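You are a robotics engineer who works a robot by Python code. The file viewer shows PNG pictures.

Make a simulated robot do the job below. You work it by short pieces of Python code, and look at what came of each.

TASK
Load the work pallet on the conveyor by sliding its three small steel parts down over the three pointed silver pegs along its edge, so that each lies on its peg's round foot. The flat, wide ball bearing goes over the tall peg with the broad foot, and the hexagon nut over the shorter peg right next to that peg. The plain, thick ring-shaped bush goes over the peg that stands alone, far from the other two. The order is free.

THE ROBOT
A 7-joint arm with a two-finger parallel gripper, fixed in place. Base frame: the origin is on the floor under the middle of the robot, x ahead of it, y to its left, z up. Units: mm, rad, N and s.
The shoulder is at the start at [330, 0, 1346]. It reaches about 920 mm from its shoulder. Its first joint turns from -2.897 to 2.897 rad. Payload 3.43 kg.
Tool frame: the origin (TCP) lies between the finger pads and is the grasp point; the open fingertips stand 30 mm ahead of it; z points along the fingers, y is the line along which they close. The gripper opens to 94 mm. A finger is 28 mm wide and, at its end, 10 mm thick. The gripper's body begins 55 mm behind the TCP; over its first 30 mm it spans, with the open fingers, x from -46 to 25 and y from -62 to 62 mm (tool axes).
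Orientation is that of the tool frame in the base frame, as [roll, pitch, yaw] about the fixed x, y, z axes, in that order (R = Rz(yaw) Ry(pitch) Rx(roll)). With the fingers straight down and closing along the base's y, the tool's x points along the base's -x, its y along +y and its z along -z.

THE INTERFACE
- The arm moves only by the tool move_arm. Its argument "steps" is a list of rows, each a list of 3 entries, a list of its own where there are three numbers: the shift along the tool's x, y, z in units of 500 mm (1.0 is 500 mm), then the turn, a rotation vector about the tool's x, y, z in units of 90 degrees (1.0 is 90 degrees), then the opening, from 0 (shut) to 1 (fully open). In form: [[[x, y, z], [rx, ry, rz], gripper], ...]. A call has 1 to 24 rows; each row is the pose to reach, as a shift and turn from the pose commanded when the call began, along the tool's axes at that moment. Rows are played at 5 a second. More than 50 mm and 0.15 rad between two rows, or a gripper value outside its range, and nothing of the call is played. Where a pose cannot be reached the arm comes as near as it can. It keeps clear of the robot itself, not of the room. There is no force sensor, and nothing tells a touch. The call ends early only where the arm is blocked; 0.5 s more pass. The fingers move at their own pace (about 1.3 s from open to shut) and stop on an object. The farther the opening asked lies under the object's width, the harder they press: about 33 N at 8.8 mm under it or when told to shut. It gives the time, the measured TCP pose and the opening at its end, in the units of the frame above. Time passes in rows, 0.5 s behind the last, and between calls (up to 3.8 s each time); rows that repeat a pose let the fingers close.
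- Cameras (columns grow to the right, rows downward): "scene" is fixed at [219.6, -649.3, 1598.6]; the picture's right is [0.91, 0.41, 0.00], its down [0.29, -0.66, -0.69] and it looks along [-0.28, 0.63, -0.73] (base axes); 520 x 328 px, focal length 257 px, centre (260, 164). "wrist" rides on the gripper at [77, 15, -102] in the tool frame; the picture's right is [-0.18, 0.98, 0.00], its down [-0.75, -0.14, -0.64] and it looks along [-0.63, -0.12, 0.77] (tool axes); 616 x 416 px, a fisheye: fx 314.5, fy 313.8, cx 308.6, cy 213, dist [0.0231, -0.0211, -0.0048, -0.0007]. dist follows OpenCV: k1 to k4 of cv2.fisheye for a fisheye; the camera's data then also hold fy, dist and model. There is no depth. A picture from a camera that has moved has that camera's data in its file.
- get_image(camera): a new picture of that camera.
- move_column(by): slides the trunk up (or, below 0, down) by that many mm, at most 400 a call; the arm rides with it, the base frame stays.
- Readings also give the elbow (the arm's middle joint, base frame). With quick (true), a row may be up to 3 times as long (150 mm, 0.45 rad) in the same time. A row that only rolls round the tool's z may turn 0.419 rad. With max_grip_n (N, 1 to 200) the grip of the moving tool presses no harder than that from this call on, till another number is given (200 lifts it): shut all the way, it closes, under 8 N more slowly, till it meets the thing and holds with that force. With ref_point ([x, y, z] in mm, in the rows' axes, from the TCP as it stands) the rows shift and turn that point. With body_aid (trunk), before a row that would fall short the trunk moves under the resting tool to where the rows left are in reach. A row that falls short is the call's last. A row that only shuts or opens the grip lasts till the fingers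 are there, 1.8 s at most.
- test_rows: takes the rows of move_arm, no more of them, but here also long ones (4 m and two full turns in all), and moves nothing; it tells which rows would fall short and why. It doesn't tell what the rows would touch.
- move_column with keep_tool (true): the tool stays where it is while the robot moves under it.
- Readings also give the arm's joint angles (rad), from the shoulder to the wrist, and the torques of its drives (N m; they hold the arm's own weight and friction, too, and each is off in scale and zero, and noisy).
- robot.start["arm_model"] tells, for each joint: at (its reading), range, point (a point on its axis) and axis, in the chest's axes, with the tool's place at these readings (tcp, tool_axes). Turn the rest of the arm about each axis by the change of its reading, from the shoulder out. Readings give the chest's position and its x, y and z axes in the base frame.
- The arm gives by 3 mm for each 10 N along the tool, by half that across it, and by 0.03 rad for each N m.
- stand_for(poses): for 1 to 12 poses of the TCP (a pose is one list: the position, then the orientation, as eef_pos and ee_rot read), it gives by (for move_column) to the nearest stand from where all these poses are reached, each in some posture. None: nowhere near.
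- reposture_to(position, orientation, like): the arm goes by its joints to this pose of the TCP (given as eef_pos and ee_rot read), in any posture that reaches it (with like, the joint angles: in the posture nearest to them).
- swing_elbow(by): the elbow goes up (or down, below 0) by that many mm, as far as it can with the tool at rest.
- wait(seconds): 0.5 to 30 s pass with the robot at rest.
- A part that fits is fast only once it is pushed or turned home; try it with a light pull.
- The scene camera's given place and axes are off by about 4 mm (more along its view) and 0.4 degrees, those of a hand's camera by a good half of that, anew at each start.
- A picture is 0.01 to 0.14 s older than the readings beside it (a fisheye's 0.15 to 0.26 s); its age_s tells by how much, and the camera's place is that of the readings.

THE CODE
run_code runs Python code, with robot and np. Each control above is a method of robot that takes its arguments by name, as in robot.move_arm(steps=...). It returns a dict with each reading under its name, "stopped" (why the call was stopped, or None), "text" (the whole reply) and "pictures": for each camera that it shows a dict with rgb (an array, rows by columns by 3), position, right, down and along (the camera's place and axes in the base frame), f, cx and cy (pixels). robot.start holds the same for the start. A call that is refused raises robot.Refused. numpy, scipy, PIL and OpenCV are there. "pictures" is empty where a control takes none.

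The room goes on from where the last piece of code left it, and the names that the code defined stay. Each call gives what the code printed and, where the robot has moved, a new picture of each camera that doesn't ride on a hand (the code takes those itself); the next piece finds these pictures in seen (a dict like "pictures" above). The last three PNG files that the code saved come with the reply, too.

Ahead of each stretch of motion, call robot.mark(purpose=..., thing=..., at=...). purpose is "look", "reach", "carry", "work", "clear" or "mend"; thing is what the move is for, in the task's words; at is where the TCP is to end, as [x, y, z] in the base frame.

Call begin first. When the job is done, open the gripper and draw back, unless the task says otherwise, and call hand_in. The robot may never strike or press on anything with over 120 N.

Request:
begin()

```text
The code runs in /workdir/runs/start0.
t: 0.0
eef_pos: [191.0, 351.1, 1139.2]
ee_rot: [3.14, 0.0, -3.14]
opening: 94.1
joint angles: [-0.942, 1.435, -1.471, 2.032, -1.649, 1.719, -0.182]
joint torques: [-0.11, 15.56, 8.8, 0.49, 1.12, -0.06, 0.08]
elbow: [516.3, 319.1, 1299.6]
trunk travel left (down, up): [-541.0, 69.0]
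chest position: [330.1, 1.0, 1345.9]
chest axes: [[1.0, 0.0004, -0.0001], [-0.0004, 1.0, -0.0002], [0.0001, 0.0002, 1.0]]
at 0 s; pictures: scene
```

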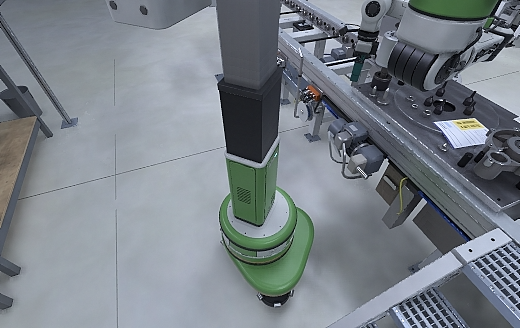

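```python
from PIL import Image
import cv2, json
print({k:v for k,v in robot.start.items() if k not in('pictures',)})
s=robot.get_image(camera='scene'); w=robot.get_image(camera='wrist')
print(s['text']); print(w['text'])
S=s['pictures']['scene'];W=w['pictures']['wrist']
print({k:v for k,v in S.items() if k!='rgb'}); print({k:v for k,v in W.items() if k!='rgb'})
Image.fromarray(S['rgb']).crop((300,0,520,220)).resize((1100,1100),Image.LANCZOS).save('s.png')
Image.fromarray(W['rgb']).resize((1232,832),Image.LANCZOS).save('w.png')
```

```text
{'stopped': None, 'text': 't: 0.0\neef_pos: [191.0, 351.1, 1139.2]\nee_rot: [3.14, 0.0, -3.14]\nopening: 94.1\njoint angles: [-0.942, 1.435, -1.471, 2.032, -1.649, 1.719, -0.182]\njoint torques: [-0.11, 15.56, 8.8, 0.49, 1.12, -0.06, 0.08]\nelbow: [516.3, 319.1, 1299.6]\ntrunk travel left (down, up): [-541.0, 69.0]\nchest position: [330.1, 1.0, 1345.9]\nchest axes: [[1.0, 0.0004, -0.0001], [-0.0004, 1.0, -0.0002], [0.0001, 0.0002, 1.0]]', 't': 0.0, 'eef_pos': [191.0, 351.1, 1139.2], 'ee_rot': [3.14, 0.0, -3.14], 'opening': 94.1, 'joint angles': [-0.942, 1.435, -1.471, 2.032, -1.649, 1.719, -0.182], 'joint torques': [-0.11, 15.56, 8.8, 0.49, 1.12, -0.06, 0.08], 'elbow': [516.3, 319.1, 1299.6], 'trunk travel left (down, up)': [-541.0, 69.0], 'chest position': [330.1, 1.0, 1345.9], 'chest axes': [[1.0, 0.0004, -0.0001], [-0.0004, 1.0, -0.0002], [0.0001, 0.0002, 1.0]], 'arm_model': {'at': [-0.94161, 1.43466, -1.47149, 2.03139, -1.64969, 1.71967, -0.18186], 'range': [[-2.86234, 2.86234], [-1.15192, 2.16421], [-2.56563, 2.56563], [0.03491, 2.56563], [-2.86234, 2.86234], [-2.00713, 2.00713], [-3.00197, 3.00197]], 'point': [[-0.1, -0.2, 100.2], [-0.1, -0.2, 0.2], [64.8, 89.0, -14.8], [186.3, 319.4, -46.4], [90.2, 375.0, -33.7], [-139.1, 351.3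, -0.5], [-139.1, 351.3, -70.5]], 'axis': [[0.0001, 0.0002, -1.0], [0.8085, -0.5884, 0.0], [0.583, 0.8011, -0.1356], [0.1595, 0.0508, 0.9859], [-0.9728, 0.1782, 0.1482], [-0.1802, -0.9836, -0.0001], [0.0001, 0.0001, -1.0]], 'slides': [False, False, False, False, False, False, False], 'tcp': [-139.1, 351.3, -205.5], 'tool_axes': [[-1.0, -0.0007, -0.0001], [-0.0007, 1.0, 0.0001], [0.0001, 0.0001, -1.0]]}}
taken
taken
{'position': array([ 219.6, -649.3, 1598.6]), 'right': array([0.9143, 0.4051, 0.    ]), 'down': array([ 0.294 , -0.6635, -0.688 ]), 'along': array([-0.2787,  0.629 , -0.7257]), 'f': 257.1, 'cx': 260.0, 'cy': 164.0, 'age_s': 0.025}
{'position': array([ 115.4,  366.9, 1242.1]), 'right': array([ 1.815e-01,  9.834e-01, -1.000e-04]), 'down': array([ 0.7539, -0.1391,  0.642 ]), 'along': array([ 0.6314, -0.1167, -0.7666]), 'f': 314.5, 'cx': 308.6, 'cy': 213.0, 'fy': 313.8, 'dist': array([ 0.0231, -0.0211, -0.0048, -0.0007]), 'model': 'fisheye', 'age_s': 0.165}
at 0 s; pictures: s.png, w.png
```

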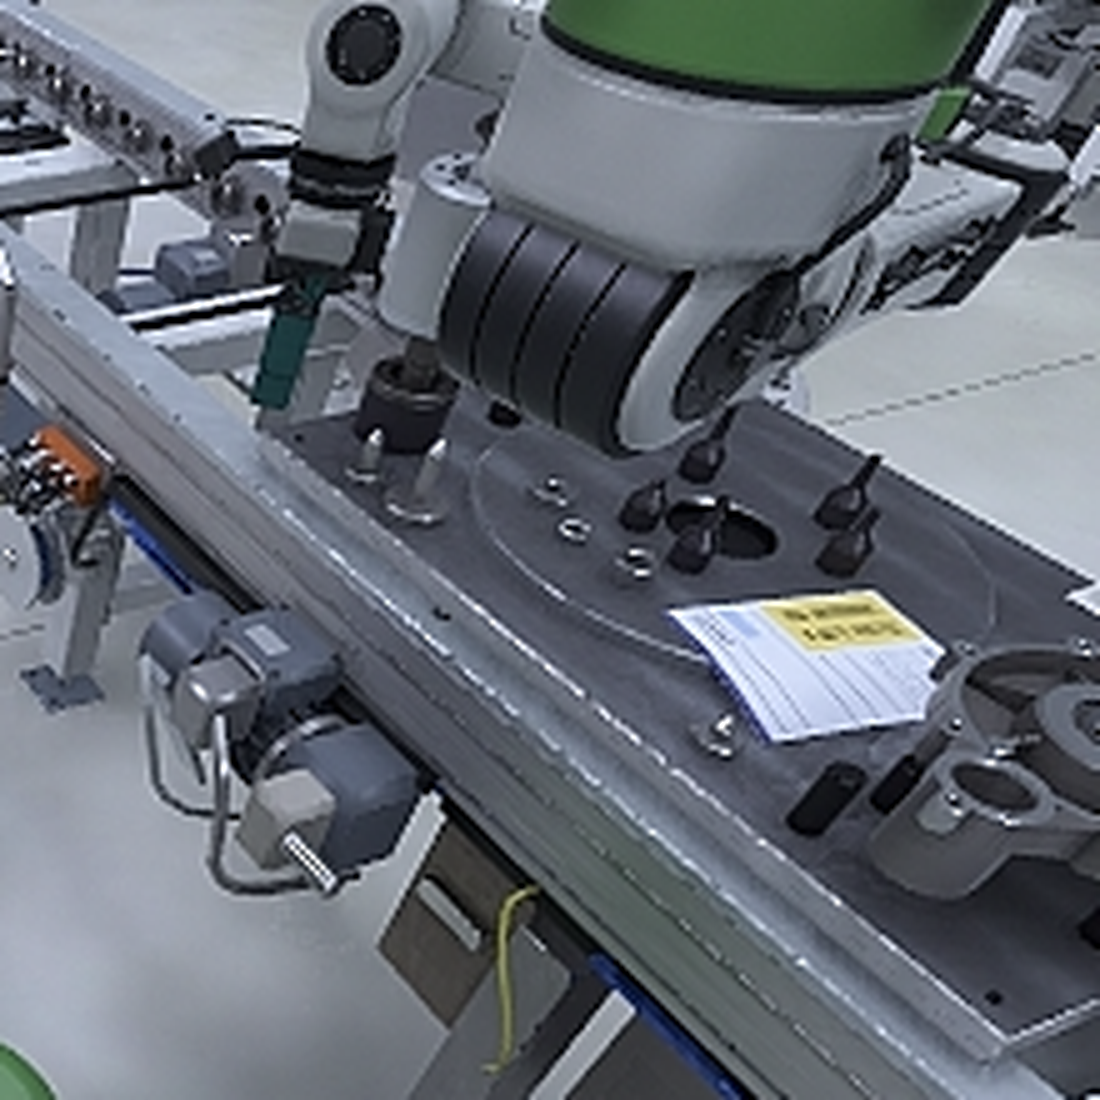

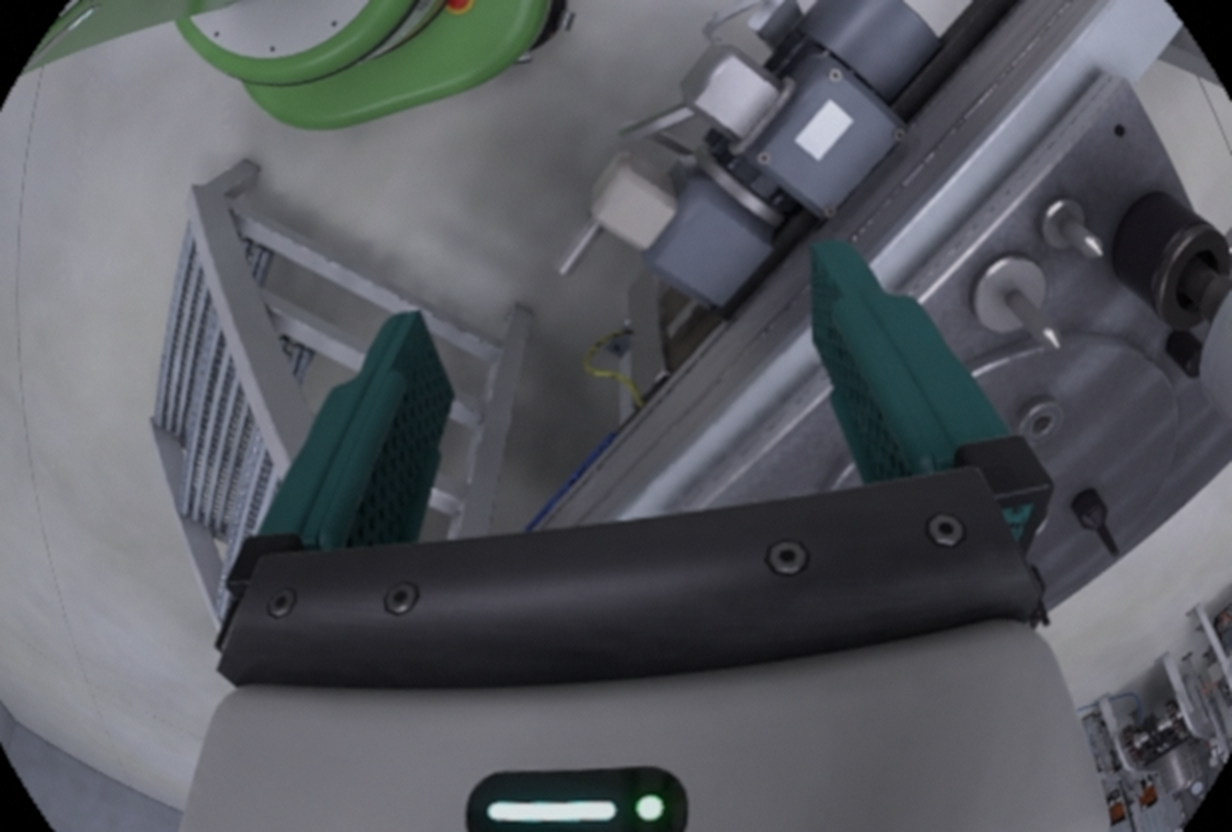

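```python
from scipy.spatial.transform import Rotation as Rot
np.set_printoptions(precision=2,suppress=True)
def ray(P,u,v):
    if P.get('model')=='fisheye':
        x=(u-P['cx'])/P['f']; y=(v-P['cy'])/P['fy']; td=np.hypot(x,y); th=td; k=P['dist']
        for _ in range(20):
            th=th-(th*(1+k[0]*th**2+k[1]*th**4+k[2]*th**6+k[3]*th**8)-td)/(1+3*k[0]*th**2+5*k[1]*th**4+7*k[2]*th**6+9*k[3]*th**8)
        d=np.array([x/max(td,1e-9)*np.sin(th),y/max(td,1e-9)*np.sin(th),np.cos(th)])
    else:
        d=np.array([(u-P['cx'])/P['f'],(v-P['cy'])/P['f'],1.])
    d=d[0]*P['right']+d[1]*P['down']+d[2]*P['along']
    return np.array(P['position'],float),d/np.linalg.norm(d)
def proj(P,X):
    X=np.atleast_2d(X)-P['position']; x=X@P['right'];y=X@P['down'];z=X@P['along']
    if P.get('model')=='fisheye':
        r=np.hypot(x,y); th=np.arctan2(r,z);k=P['dist']
        td=th*(1+k[0]*th**2+k[1]*th**4+k[2]*th**6+k[3]*th**8)
        return np.c_[P['cx']+P['f']*td*x/np.maximum(r,1e-9),P['cy']+P['fy']*td*y/np.maximum(r,1e-9)]
    return np.c_[P['cx']+P['f']*x/z,P['cy']+P['f']*y/z]
def tri(rays):
    A=np.zeros((3,3));b=np.zeros(3)
    for o,d in rays:
        M=np.eye(3)-np.outer(d,d);A+=M;b+=M@o
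    X=np.linalg.solve(A,b)
    return X,[round(float(np.linalg.norm(np.cross(X-o,d))),2) for o,d in rays]
def onz(P,u,v,z):
    o,d=ray(P,u,v);return o+d*(z-o[2])/d[2]
def zoom(P,box,k,name,grid=10):
    im=Image.fromarray(P['rgb']).crop(box).resize(((box[2]-box[0])*k,(box[3]-box[1])*k),Image.BICUBIC)
    a=np.array(im)
    if grid:
        for u in range((box[0]//grid+1)*grid,box[2],grid):
            x=int((u-box[0]+.5)*k);cv2.line(a,(x,0),(x,8),(255,255,0),1);cv2.putText(a,str(u),(x-12,20),0,.38,(255,255,0),1)
        for v in range((box[1]//grid+1)*grid,box[3],grid):
            y=int((v-box[1]+.5)*k);cv2.line(a,(0,y),(8,y),(255,255,0),1);cv2.putText(a,str(v),(10,y+4),0,.38,(255,255,0),1)
    Image.fromarray(a).save(name)
S0,W0=S,W
sc=lambda x,y:(300+x/5,y/5)
wc=lambda x,y:(x/2-.25,y/2-.25)
for n,a,b in [('talltip',(442,438),(1058,347)),('shorttip',(377,430),(1100,255)),('tallfoot',(415,505),(1010,294)),('shortfoot',(366,470),(1063,222)),('part1',(551,489),(1042,419)),('hole',(298,438),(1120,131))]:
    print(n,*tri([ray(S,*sc(*a)),ray(W,*wc(*b))]))
zoom(S,(360,70,470,170),10,'s.png')
zoom(W,(470,60,616,290),5,'w.png')
```

```text
talltip [329.83 601.42 964.88] [0.19, 0.19]
shorttip [275.52 635.49 944.74] [2.93, 2.93]
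tallfoot [331.61 604.82 891.62] [2.52, 2.52]
shortfoot [277.27 640.38 896.31] [0.64, 0.64]
part1 [445.32 653.96 908.29] [0.61, 0.61]
hole [207.01 684.09 894.14] [4.15, 4.15]
at 0 s; pictures: s.png, w.png
```

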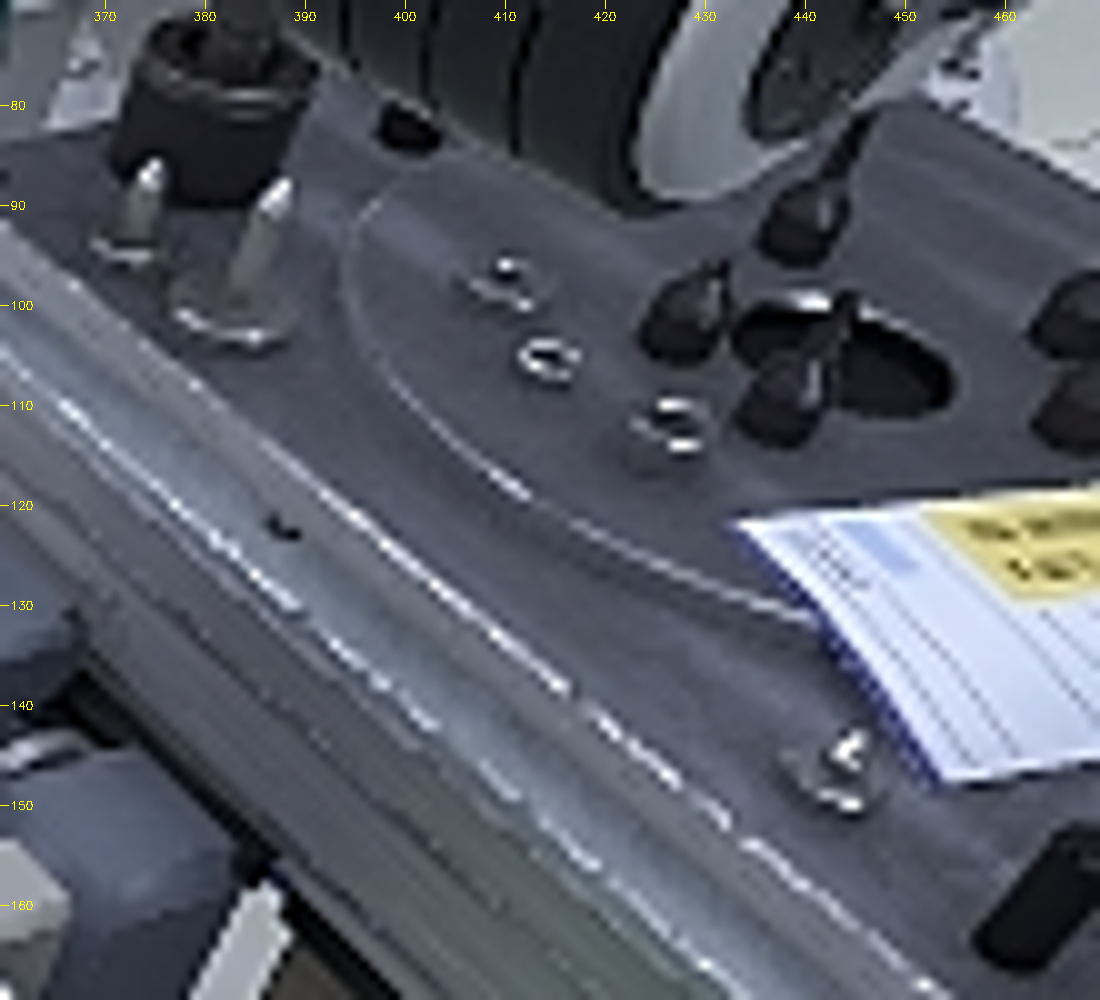

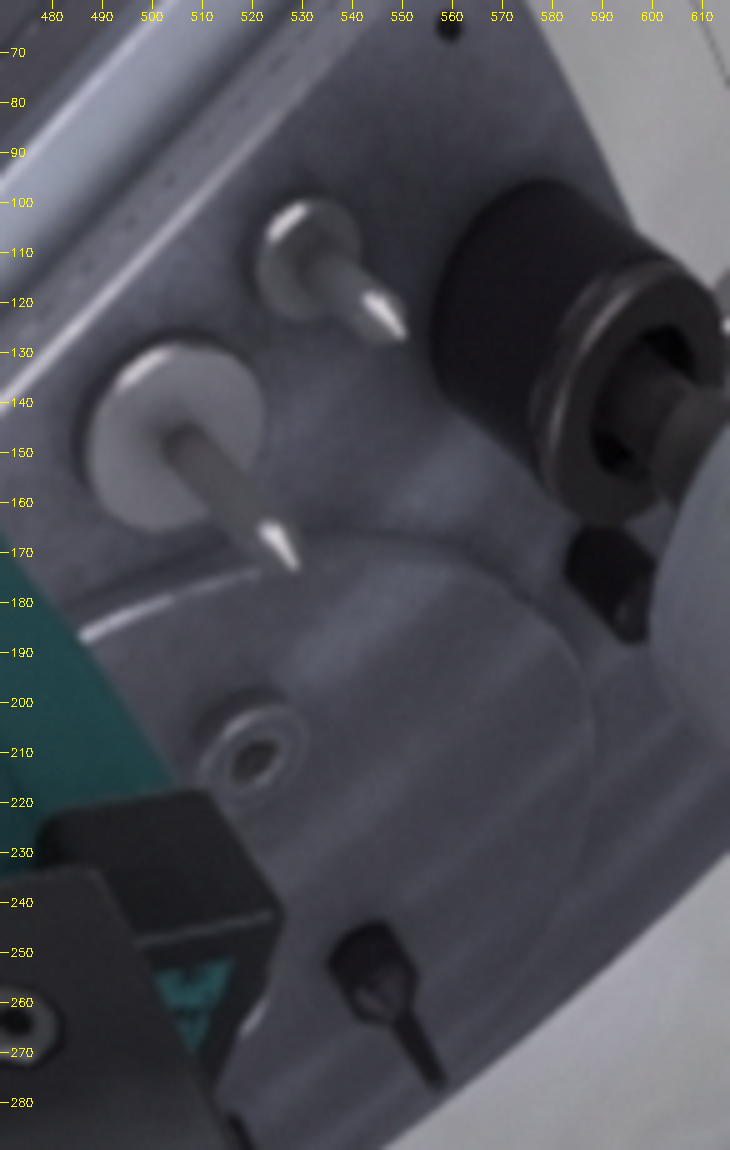

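```python
for n,u,v,z in [('bearing',410.2,98.2,905),('nut',414.7,105.8,905),('bush',426.8,112,910),('lonefoot',443.2,148,895),('pinA',428,103,900),('pinB',438.5,111,900),('pinC',440,93,900),('cup',380.5,85,890),('paper1',433.5,122,930),('paper2',454.5,148.3,930),('blackpost',461.5,163.5,890),('edge1',380,108.5,890),('edge2',445,161,890)]:
    print(n,onz(S,u,v,z))
print('cuptop',tri([ray(S,382.5,76.5),ray(W,598,139)]))
print('pinC tip',tri([ray(S,446.5,81.5),ray(W,557.5,277)]))
print('pinC base',tri([ray(S,440,93.3),ray(W,543,251)]))
print('pinA tip',tri([ray(S,432.5,96),ray(W,557.5,277)]))
print('cyl top', [onz(S,391,34,z) for z in (1050,1100,1150,1200)])
print('cyl bot', [onz(S,385,64,z) for z in (950,1000,1050)])
print(proj(S,[[191,351,1139],[191,351,1345]]))
Image.fromarray(S['rgb']).resize((1560,984),Image.LANCZOS).save('s.png')
zoom(S,(340,0,430,110),10,'s2.png')
am=robot.start['arm_model']
```

```text
bearing [447.   657.43 905.  ]
nut [468.94 595.56 905.  ]
bush [518.98 555.23 910.  ]
lonefoot [584.85 338.74 895.  ]
pinA [528.85 656.24 900.  ]
pinB [573.14 603.47 900.  ]
pinC [585.04 779.77 900.  ]
cup [301.56 759.84 890.  ]
paper1 [536.04 452.59 930.  ]
paper2 [605.91 305.14 930.  ]
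blackpost [647.39 277.86 890.  ]
edge1 [323.44 530.89 890.  ]
edge2 [590.62 267.2  890.  ]
cuptop (array([295.92, 739.18, 948.88]), [1.78, 1.78])
pinC tip (array([578.44, 756.24, 971.88]), [1.75, 1.75])
pinC base (array([579.16, 758.09, 905.19]), [3.76, 3.76])
pinA tip (array([550.46, 722.67, 947.9 ]), [38.53, 38.53])
cyl top [array([ 275.51, 1050.87, 1050.  ]), array([ 270.41,  895.91, 1100.  ]), array([ 265.32,  740.96, 1150.  ]), array([ 260.22,  586.  , 1200.  ])]
cyl bot [array([292.48, 885.52, 950.  ]), array([ 286.86,  767.2 , 1000.  ]), array([ 281.24,  648.88, 1050.  ])]
[[360.4   69.73]
 [378.68   8.2 ]]
at 0 s; pictures: s.png, s2.png
```

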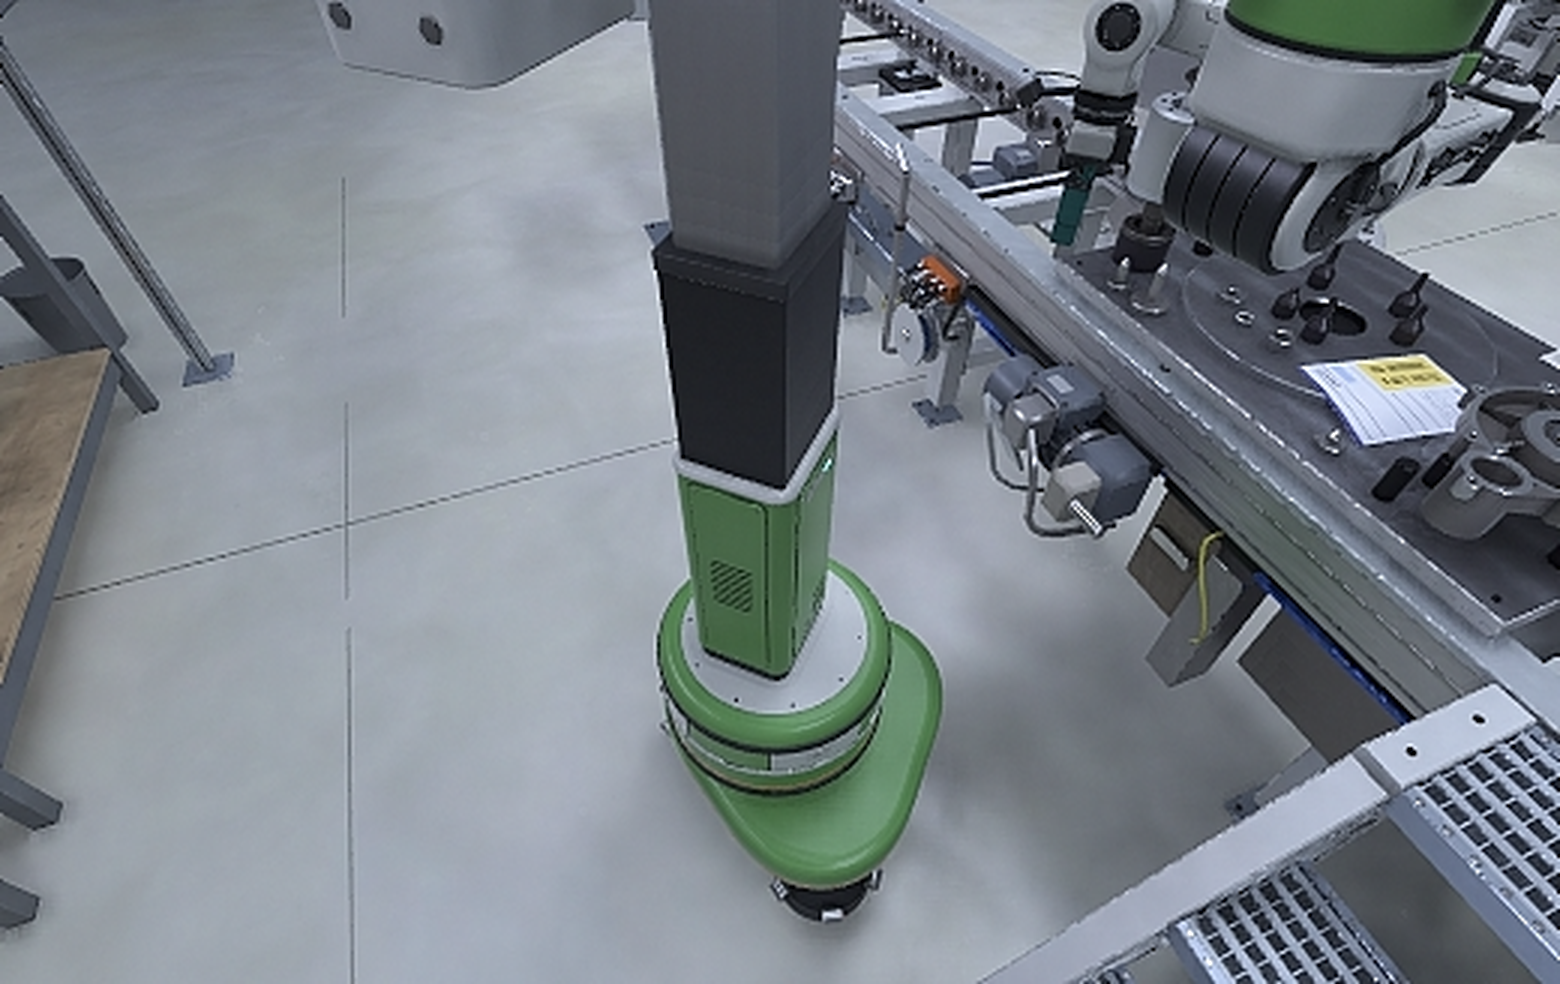

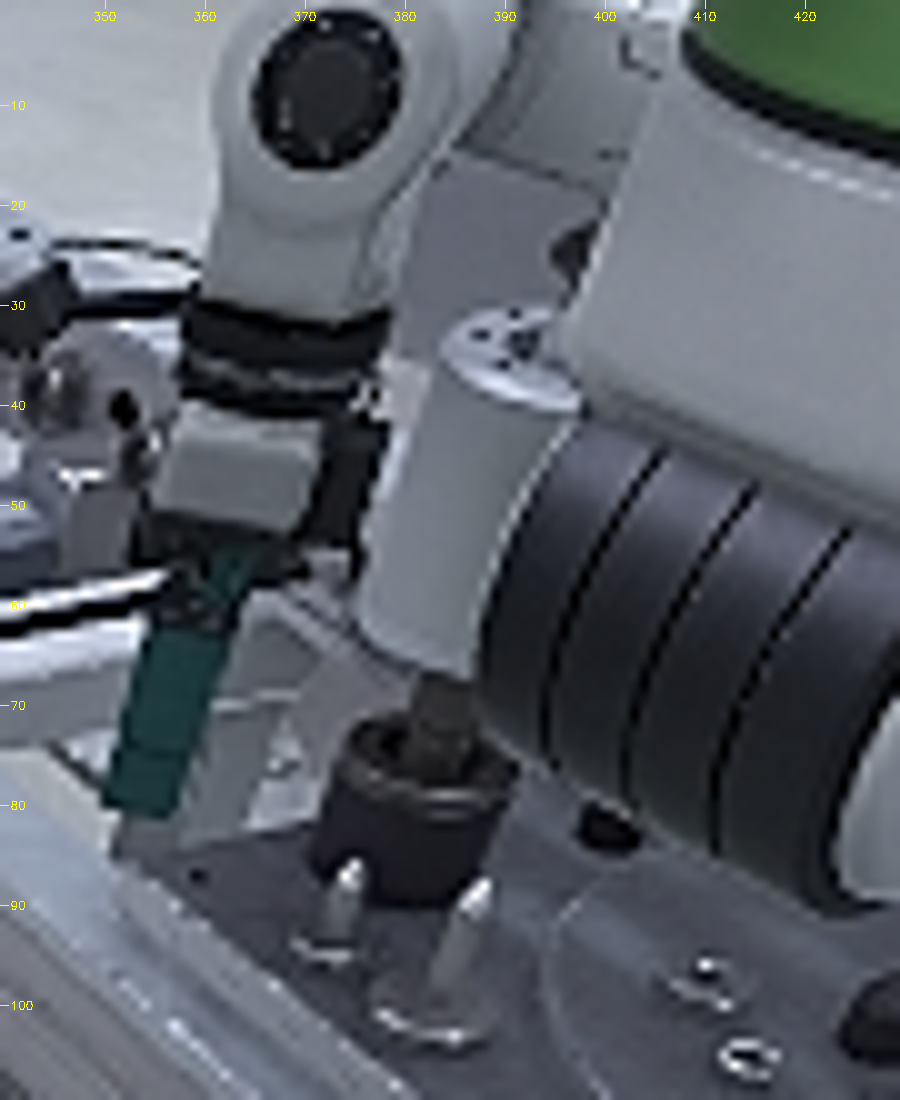

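```python
R0=np.array(am['tool_axes']).T
R0=Rot.from_matrix(R0).as_matrix()
def Rdown(th):
    t=np.radians(th); return np.array([[-np.cos(t),-np.sin(t),0],[-np.sin(t),np.cos(t),0],[0,0,-1.]]).T if False else np.column_stack([[-np.cos(t),-np.sin(t),0],[-np.sin(t),np.cos(t),0],[0,0,-1.]])
Cw=np.column_stack([W0['right'],W0['down'],W0['along']])
Rc=Rdown(0).T@Cw; tc=Rdown(0).T@(W0['position']-np.array(robot.start['eef_pos']))
np.set_printoptions(precision=4,suppress=True);print(Rc,tc);np.set_printoptions(precision=2,suppress=True)
def fakecam(p,R):
    P=dict(W0);C=R@Rc;P.update(position=np.array(p)+R@tc,right=C[:,0],down=C[:,1],along=C[:,2]);return P
pts={'tall':(330,602,965),'tf':(330,602,893),'short':(276,638,945),'sf':(276,638,893),'brg':(446,655,908),'nut':(467,594,908),'bush':(518,555,912),'lone':(585,339,895),'shaft':(297,742,1100)}
ims=[]
for p,th in [((400,590,1060),60),((415,600,1040),60),((380,560,1080),60),((410,610,1050),45)]:
    P=fakecam(p,Rdown(th));a=W0['rgb'].copy()
    for n,X in pts.items():
        u,v=proj(P,X)[0];cv2.circle(a,(int(u),int(v)),5,(255,0,0),2);cv2.putText(a,n,(int(u)+6,int(v)),0,.5,(255,255,0),1)
    ims.append(a)
Image.fromarray(np.vstack([np.hstack(ims[:2]),np.hstack(ims[2:])])).save('c.png')
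cmd={'p':np.array(robot.start['eef_pos'],float),'R':Rdown(0),'g':1.0}
def rows_for(path):
    out=[]
    for p,R,g in path:
        d=cmd['R'].T@(np.array(p)-cmd['p'])/500
        r=Rot.from_matrix(cmd['R'].T@R).as_rotvec()/(np.pi/2)
        out.append([[float(x) for x in d],[float(x) for x in r],float(np.clip(g,0,1))])
    return out
def line(p1,R1=None,g1=None,n=None,step=38,ease=True,start=None):
    p0,Ra,g0=start or (cmd['p'],cmd['R'],cmd['g'])
    p1=np.array(p1,float);R1=Ra if R1 is None else R1;g1=g0 if g1 is None else g1
    rv=Rot.from_matrix(Ra.T@R1).as_rotvec()
    f=1.3 if ease else 1
    if n is None:n=int(np.ceil(max(np.linalg.norm(p1-p0)/step*f,np.linalg.norm(rv)/0.13*f,1)))
    out=[]
    for i in range(1,n+1):
        t=i/n;s=(0.5*t+0.5*(3*t*t-2*t**3)) if ease else t
        out.append((p0+(p1-p0)*s,Ra@Rot.from_rotvec(rv*s).as_matrix(),g0+(g1-g0)*t))
    return out
last={}
def play(path,**kw):
    r=robot.move_arm(steps=rows_for(path),**kw)
    cmd['p'],cmd['R'],cmd['g']=np.array(path[-1][0],float),path[-1][1],path[-1][2]
    last.clear();last.update(r)
    print(r['text']);print('stopped',r['stopped'],'cmd',cmd['p'])
    return r
path=line((400,590,1060),Rdown(60),0.8)
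print(len(path),robot.test_rows(steps=rows_for(path))['text'])
```

```text
[[-0.1815 -0.7539 -0.6314]
 [ 0.9834 -0.1391 -0.1167]
 [ 0.0001 -0.642   0.7666]] [  75.6   15.8 -102.9]
12 every row is in reach
at 0 s; pictures: scene, c.png
```

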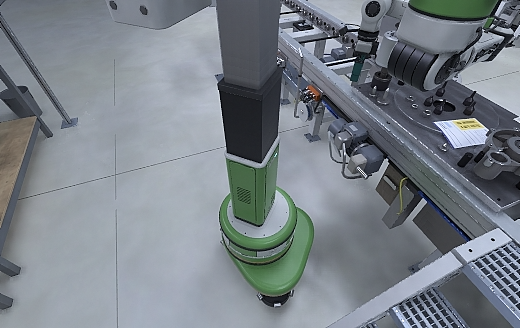

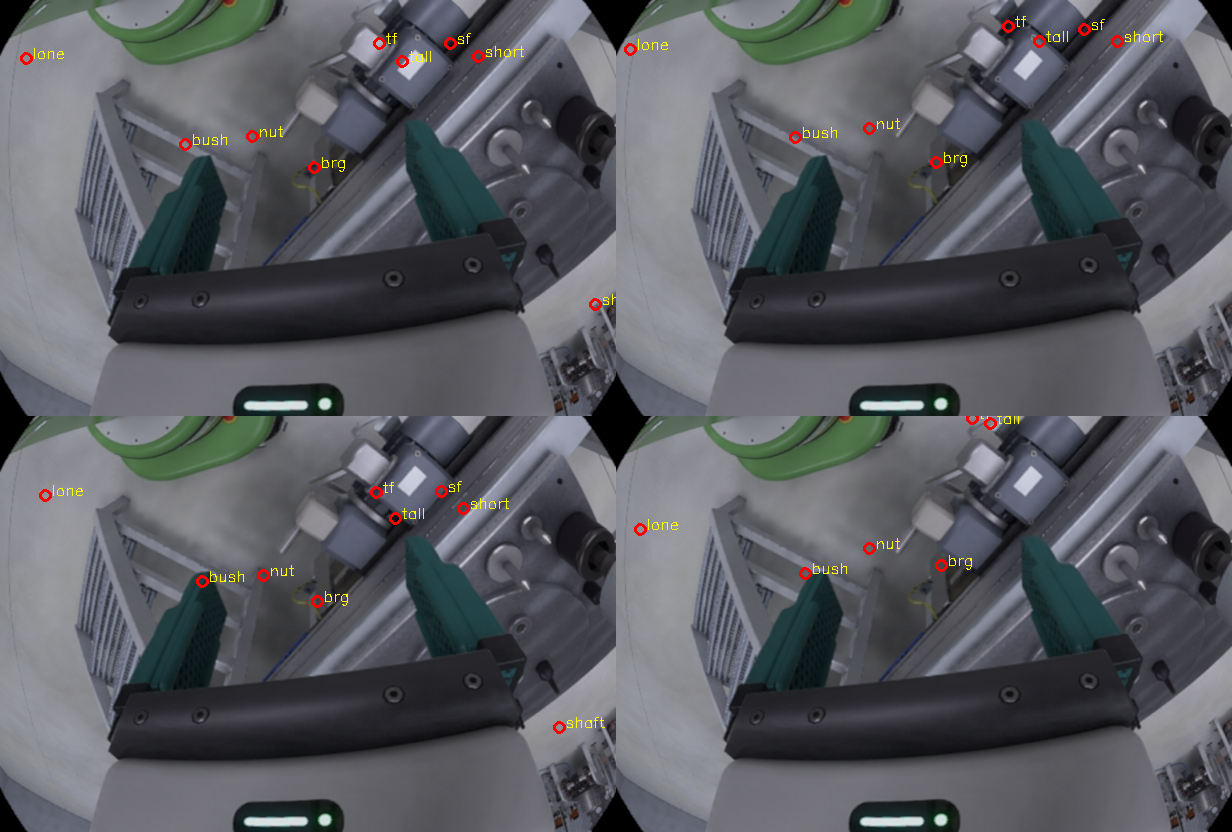

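```python
robot.mark(purpose='reach',thing='ball bearing',at=[446,655,932])
play(line((400,590,1060),Rdown(60),0.85))
views=[]
def snap(name='w.png'):
    r=robot.get_image(camera='wrist');P=r['pictures']['wrist'];P['cmd']=(cmd['p'].copy(),cmd['R'].copy());P['eef']=np.array(last.get('eef_pos',cmd['p']));views.append(P)
    C=np.column_stack([P['right'],P['down'],P['along']]);Rt=C@Rc.T;P['Rt']=Rt
    print('view',len(views)-1,'campos',P['position'],'tc',Rt.T@(P['position']-P['eef']),'rot err(deg)',np.degrees(Rot.from_matrix(Rt@cmd['R'].T).as_rotvec()))
    Image.fromarray(P['rgb']).resize((1232,832),Image.LANCZOS).save(name);return P
W0['cmd']=(np.array(robot.start['eef_pos']),Rdown(0));views.append(W0)
W1=snap()
```

```text
t: 3.3
eef_pos: [401.7, 592.6, 1063.4]
ee_rot: [3.138, 0.001, -2.092]
opening: 83.8
joint angles: [-0.836, 1.419, -1.562, 1.105, -1.709, 1.508, -2.246]
joint torques: [-1.67, 22.37, 9.23, 0.87, 1.22, 0.21, 0.03]
elbow: [548.7, 297.1, 1291.1]
joints allow a turn about the tool's z of: [5.236, -0.698]
trunk travel left (down, up): [-541.0, 69.0]
chest position: [330.8, -0.6, 1348.5]
chest axes: [[1.0, 0.0, -0.0001], [0.0, 1.0, -0.0002], [0.0001, 0.0002, 1.0]]
stopped None cmd [ 400.  590. 1060.]
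view 1 campos [ 353.7  533.7 1165.2] tc [  75.23   12.28 -101.62] rot err(deg) [-0.02  0.18 -0.09]
at 3 s; pictures: scene, w.png
```

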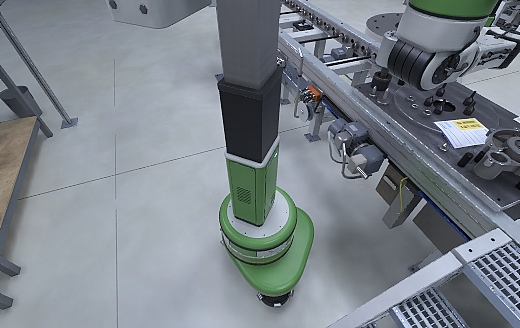

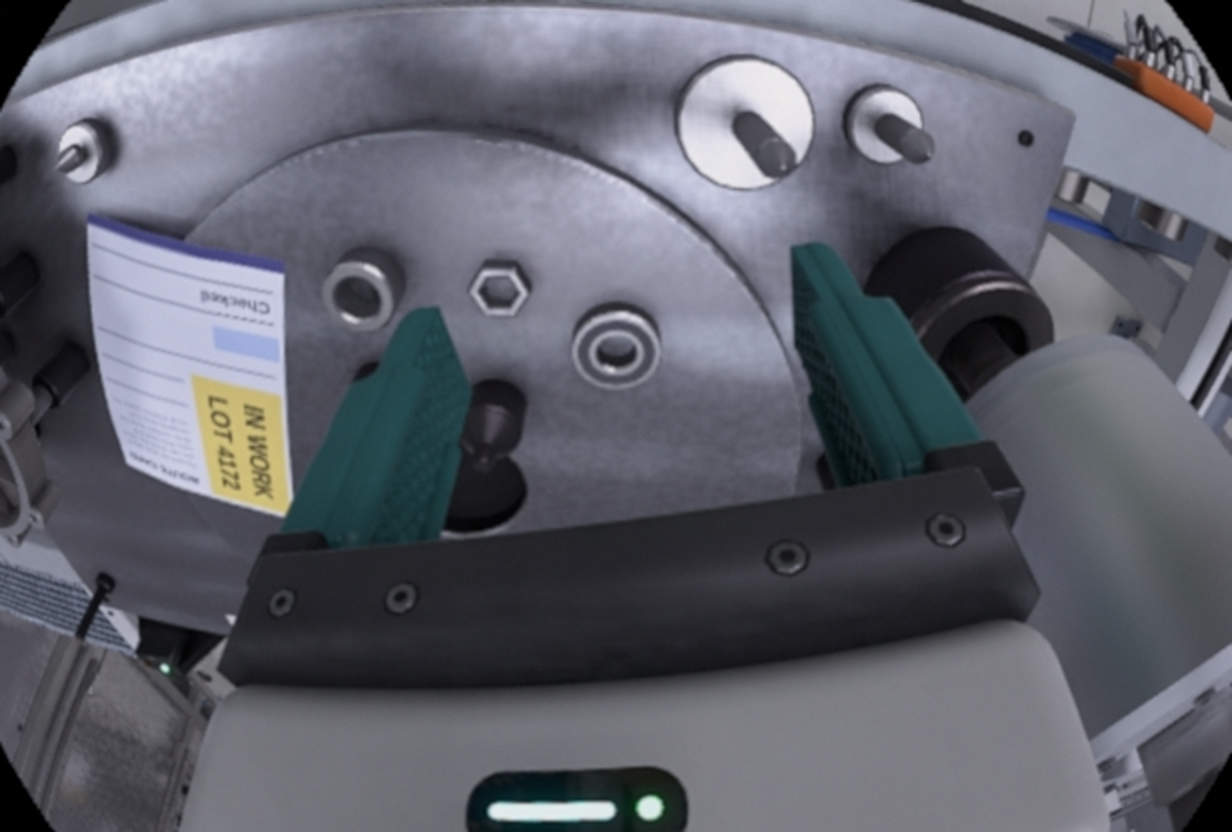

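```python
r=robot.get_image(camera='wrist');print(r.keys());P=r['pictures']['wrist'];print({k:v for k,v in P.items() if k!='rgb'})
print({k:v for k,v in W1.items() if k!='rgb'})
print(np.abs(P['rgb'].astype(float)-W1['rgb']).mean())
W1b=P
zoom(P,(150,110,350,210),7,'a.png')
zoom(P,(325,15,525,115),7,'b.png')
zoom(P,(10,40,110,140),8,'c.png')
```

```text
dict_keys(['stopped', 'text', 'taken', 'pictures'])
{'position': array([ 353.7,  533.7, 1165.2]), 'right': array([-0.76,  0.65,  0.  ]), 'down': array([0.5 , 0.58, 0.64]), 'along': array([ 0.41,  0.49, -0.77]), 'f': 314.5, 'cx': 308.6, 'cy': 213.0, 'fy': 313.8, 'dist': array([ 0.02, -0.02, -0.  , -0.  ]), 'model': 'fisheye', 'age_s': 0.17}
{'position': array([ 353.7,  533.7, 1165.2]), 'right': array([-0.76,  0.65,  0.  ]), 'down': array([0.5 , 0.58, 0.64]), 'along': array([ 0.41,  0.49, -0.77]), 'f': 314.5, 'cx': 308.6, 'cy': 213.0, 'fy': 313.8, 'dist': array([ 0.02, -0.02, -0.  , -0.  ]), 'model': 'fisheye', 'age_s': 0.17, 'cmd': (array([ 400.,  590., 1060.]), array([[-0.5 , -0.87,  0.  ],
       [-0.87,  0.5 ,  0.  ],
       [ 0.  ,  0.  , -1.  ]])), 'eef': array([ 401.7,  592.6, 1063.4]), 'Rt': array([[-0.5 , -0.87, -0.  ],
       [-0.87,  0.5 , -0.  ],
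       [ 0.  ,  0.  , -1.  ]])}
1.6264009428071928
at 3 s; pictures: a.png, b.png, c.png
```

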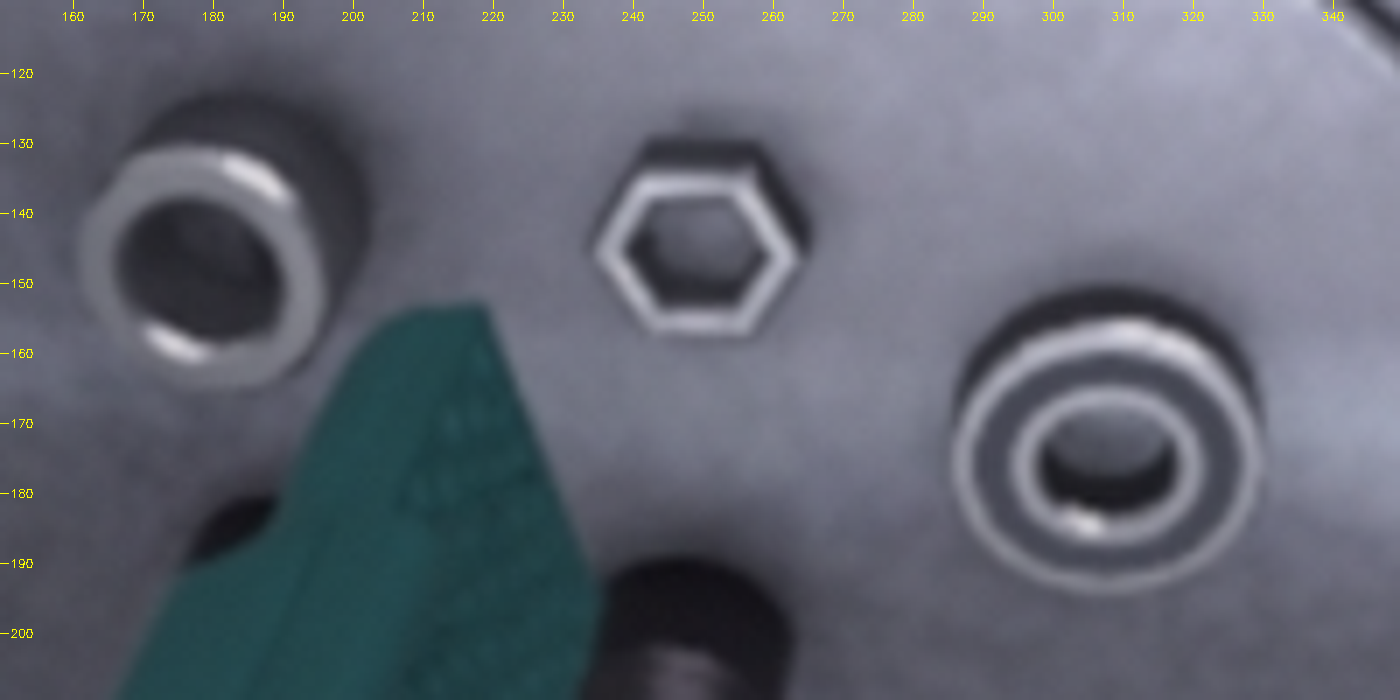

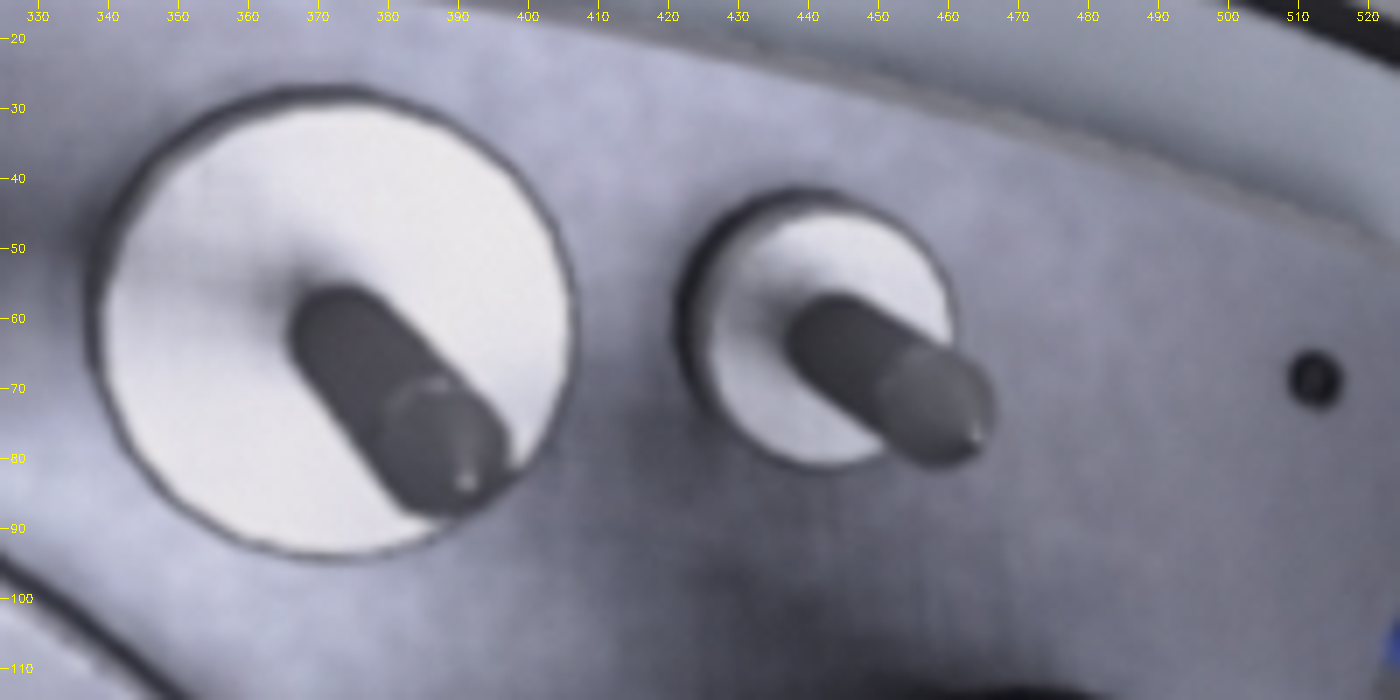

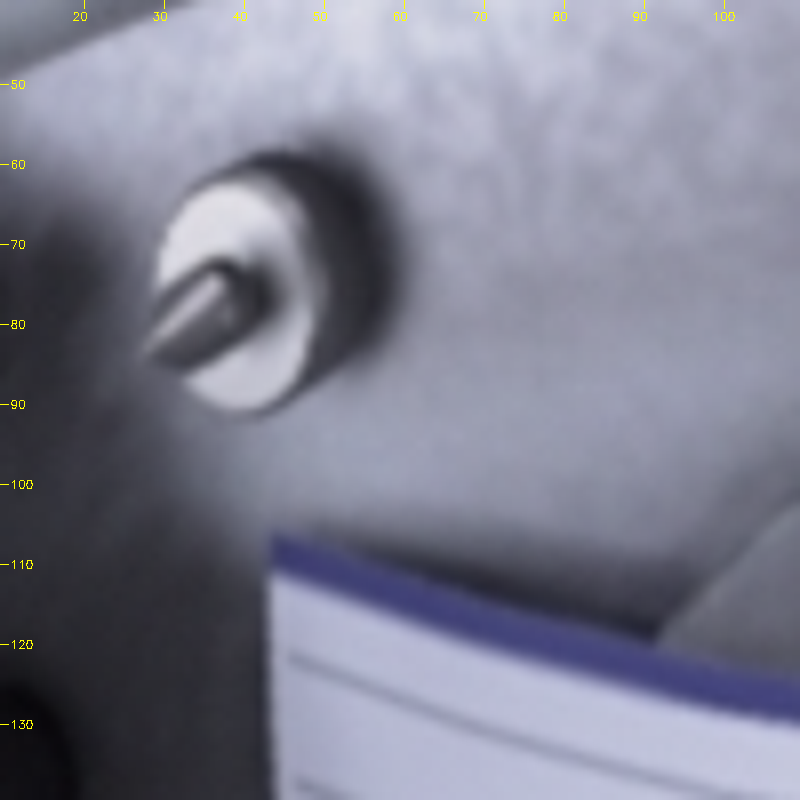

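```python
obs={'brg':{0:(520.7,211.9),1:(307.6,175.9),'s':(410.2,98.2)},
'nut':{1:(249.1,145.8),'s':(414.7,105.6)},
'bush':{1:(178.4,147.6),'s':(427.2,111.9)},
'tf':{0:(504.9,146.9),1:(372.4,61.4),'s':(383,100.8)},
'tt':{0:(529.1,173.5),1:(391.2,83.4),'s':(388.4,87.6)},
'sf':{0:(531.7,111.5),1:(442.8,62.8),'s':(373.2,94)},
'st':{0:(550.5,127.1),1:(464.2,76.6),'s':(375.4,85.8)},
'hole':{0:(559.3,64.9),1:(512.4,68.8),'s':(359.7,87.6)},
'lf':{1:(39.1,76.4),'s':(443.6,147.6)},
'lt':{1:(27.6,83.9),'s':(446,143)},
'paperA':{1:(43.3,106),'s':(454.5,148.5)},'paperB':{1:(142,130),'s':(433.5,122.2)}}
for n,o in obs.items():
    rs=[ray(S0 if k=='s' else views[k],*uv) for k,uv in o.items()]
    print(n,*tri(rs), tri(rs[:2]) if len(rs)>2 else '')
def dia(P,a,b,z): return np.linalg.norm(onz(P,*a,z)-onz(P,*b,z))
f=lambda x,y:(x/7+149.5,y/7+109.5)
print('brg OD',dia(W1,f(953,465),f(1262,465),910),'ID',dia(W1,f(1037,465),f(1178,465),910))
print('nut AC',dia(W1,f(595,254),f(800,254),910),'AF',dia(W1,f(697,172),f(697,335),910),'hole AF',dia(W1,f(697,196),f(697,311),910))
for q in [(595,252),(641,174),(752,173),(800,255),(749,334),(647,334)]:print(onz(W1,*f(*q),910))
print('bush OD',dia(W1,f(80,262),f(327,272),920),'ID',dia(W1,f(116,265),f(285,272),920))
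g=lambda x,y:(x/7+324.5,y/7+14.5)
print('tall foot',dia(W1,g(102,328),g(570,328),893),'peg',dia(W1,g(298,368),g(375,293),893),dia(W1,g(398,492),g(492,405),948))
print('short foot',dia(W1,g(828,211),g(828,464),895),'peg',dia(W1,g(803,378),g(858,297),895))
```

```text
brg [454.16 658.49 906.68] [1.78, 8.49, 7.33] (array([470.51, 670.94, 888.68]), [0.99, 0.99])
nut [474.71 598.47 907.63] [6.44, 6.44] 
bush [522.97 551.52 916.08] [4.69, 4.69] 
tf [340.04 615.53 882.92] [2.24, 8.79, 9.56] (array([348.14, 620.54, 870.58]), [0.89, 0.89])
tt [339.93 615.16 954.79] [3.28, 8.83, 9.25] (array([348.24, 621.2 , 942.12]), [0.38, 0.38])
sf [285.92 656.48 882.66] [2.97, 8.03, 9.18] (array([291.35, 661.74, 870.66]), [0.48, 0.48])
st [284.98 656.83 929.01] [3.46, 8.53, 11.24] (array([291.54, 660.94, 920.89]), [0.3, 0.3])
hole [214.44 711.67 870.78] [4.39, 8.47, 12.16] (array([219.53, 715.59, 861.61]), [0.19, 0.19])
lf [598.33 363.47 883.66] [5.47, 5.47] 
lt [596.51 365.42 906.99] [5.77, 5.77] 
paperA [639.27 382.72 876.4 ] [2.21, 2.21] 
paperB [554.93 512.36 893.88] [1.69, 1.69] 
brg OD 42.677821040463286 ID 19.452719176042123
nut AC 27.363089599694952 AF 24.350740245249415 hole AF 17.172663155887015
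[490.62 589.66 910.  ]
[477.66 586.03 910.  ]
[466.87 595.72 910.  ]
[470.69 608.36 910.  ]
[484.29 612.24 910.  ]
[494.64 602.92 910.  ]
bush OD 35.50667229160022 ID 24.30805105410604
tall foot 58.85762551618782 peg 13.6531672956063 13.328916540680783
short foot 34.30662474769105 peg 13.24605245192343
at 3 s; pictures: none, as the robot has not moved
```

```python
play(line((465,667,975),Rdown(60),0.68))
W2=snap()
```

```text
t: 5.4
eef_pos: [464.4, 671.1, 978.9]
ee_rot: [3.139, 0.004, -2.092]
opening: 63.5
joint angles: [-1.206, 1.332, -1.503, 0.15, -1.674, 1.339, -2.831]
joint torques: [0.21, 26.08, 2.73, 1.17, 1.01, -0.06, 0.19]
elbow: [425.0, 351.1, 1263.7]
joints allow a turn about the tool's z of: [5.76, -0.175]
trunk travel left (down, up): [-541.0, 69.0]
chest position: [330.6, -0.6, 1348.6]
chest axes: [[1.0, 0.0, 0.0], [0.0, 1.0, -0.0002], [0.0, 0.0002, 1.0]]
stopped None cmd [465. 667. 975.]
view 2 campos [ 415.1  610.6 1081.5] tc [  76.53   12.43 -102.97] rot err(deg) [ 0.29 -0.09 -0.1 ]
at 5 s; pictures: scene, w.png
```

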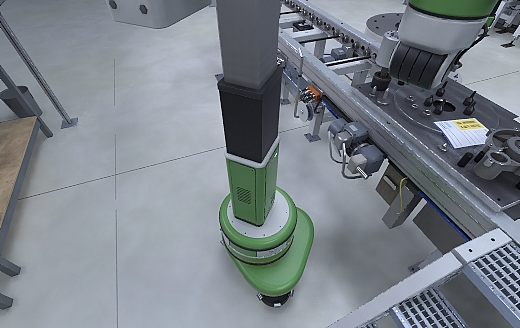

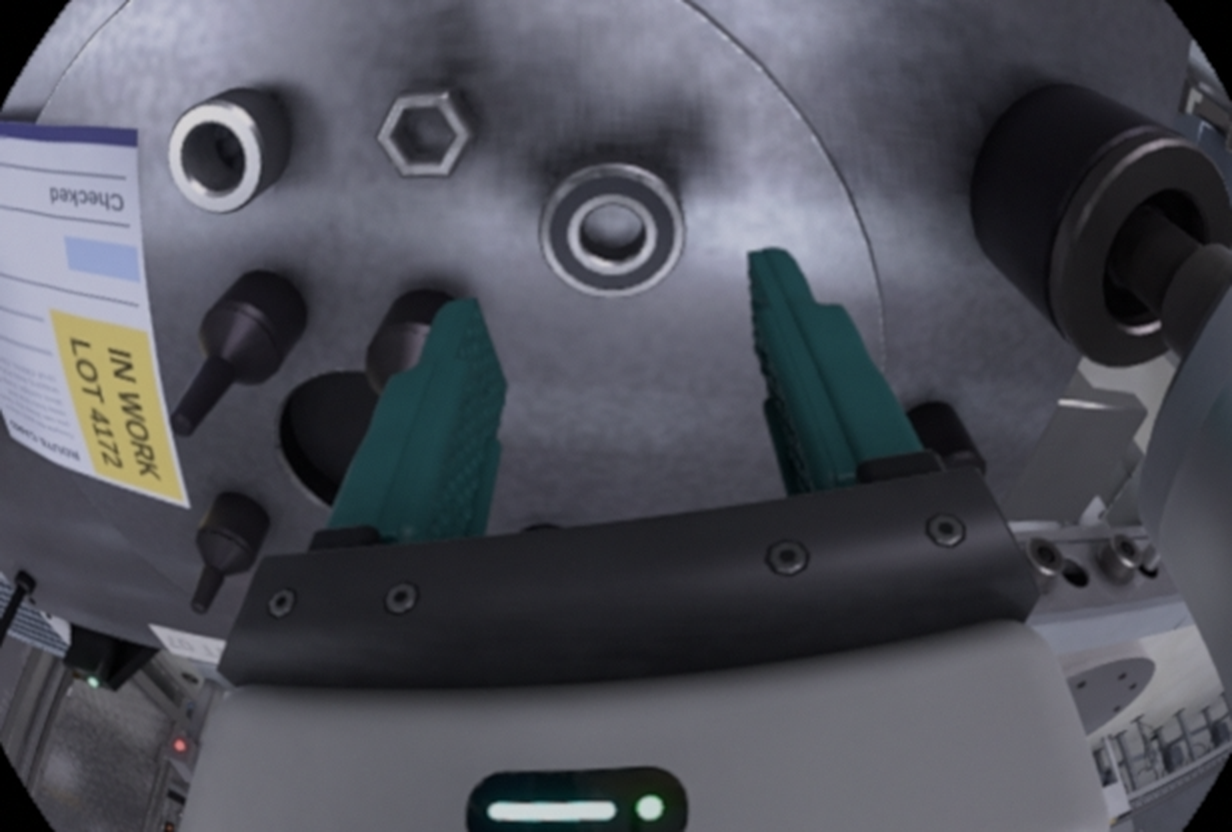

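```python
zoom(W2,(260,70,360,160),10,'a.png')
zoom(W2,(70,30,250,120),7,'b.png')
def eul(R): return [float(x) for x in Rot.from_matrix(R).as_euler('xyz')]
poses=[[470,671,903]+eul(Rdown(60)),[348,621,1000]+eul(Rdown(60)),[348,621,900]+eul(Rdown(60)),[492,612,903]+eul(Rdown(45)),[291,662,900]+eul(Rdown(75)),[540,565,905]+eul(Rdown(50)),[612,375,910]+eul(Rdown(50))]
print(robot.stand_for(poses=poses)['text'])
def FK(q,chest=(330,0,1346)):
    R=np.eye(3);t=np.zeros(3);pts=[]
    for i in range(7):
        p=R@np.array(am['point'][i])+t;a=R@np.array(am['axis'][i]);pts.append(p+chest)
        Q=Rot.from_rotvec(a/np.linalg.norm(a)*(q[i]-am['at'][i])).as_matrix()
        R=Q@R;t=Q@(t-p)+p
    return R@np.array(am['tcp'])+t+chest,R@R0,np.array(pts)
for q in ([-0.836, 1.419, -1.562, 1.105, -1.709, 1.508, -2.246],[-1.206, 1.332, -1.503, 0.15, -1.674, 1.339, -2.831]):
    p,R,pp=FK(q);print(p,np.degrees(Rot.from_matrix(R@Rdown(60).T).as_rotvec()),pp[3],pp[5])
```

```text
by: None
[ 402.07  592.95 1060.65] [0.11 0.13 0.1 ] [ 547.95  297.14 1290.49] [ 402.53  592.56 1265.65]
[464.32 670.13 978.59] [ 0.33 -0.08  0.11] [ 423.73  350.5  1260.98] [ 464.04  668.95 1183.59]
at 5 s; pictures: scene, a.png, b.png
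```

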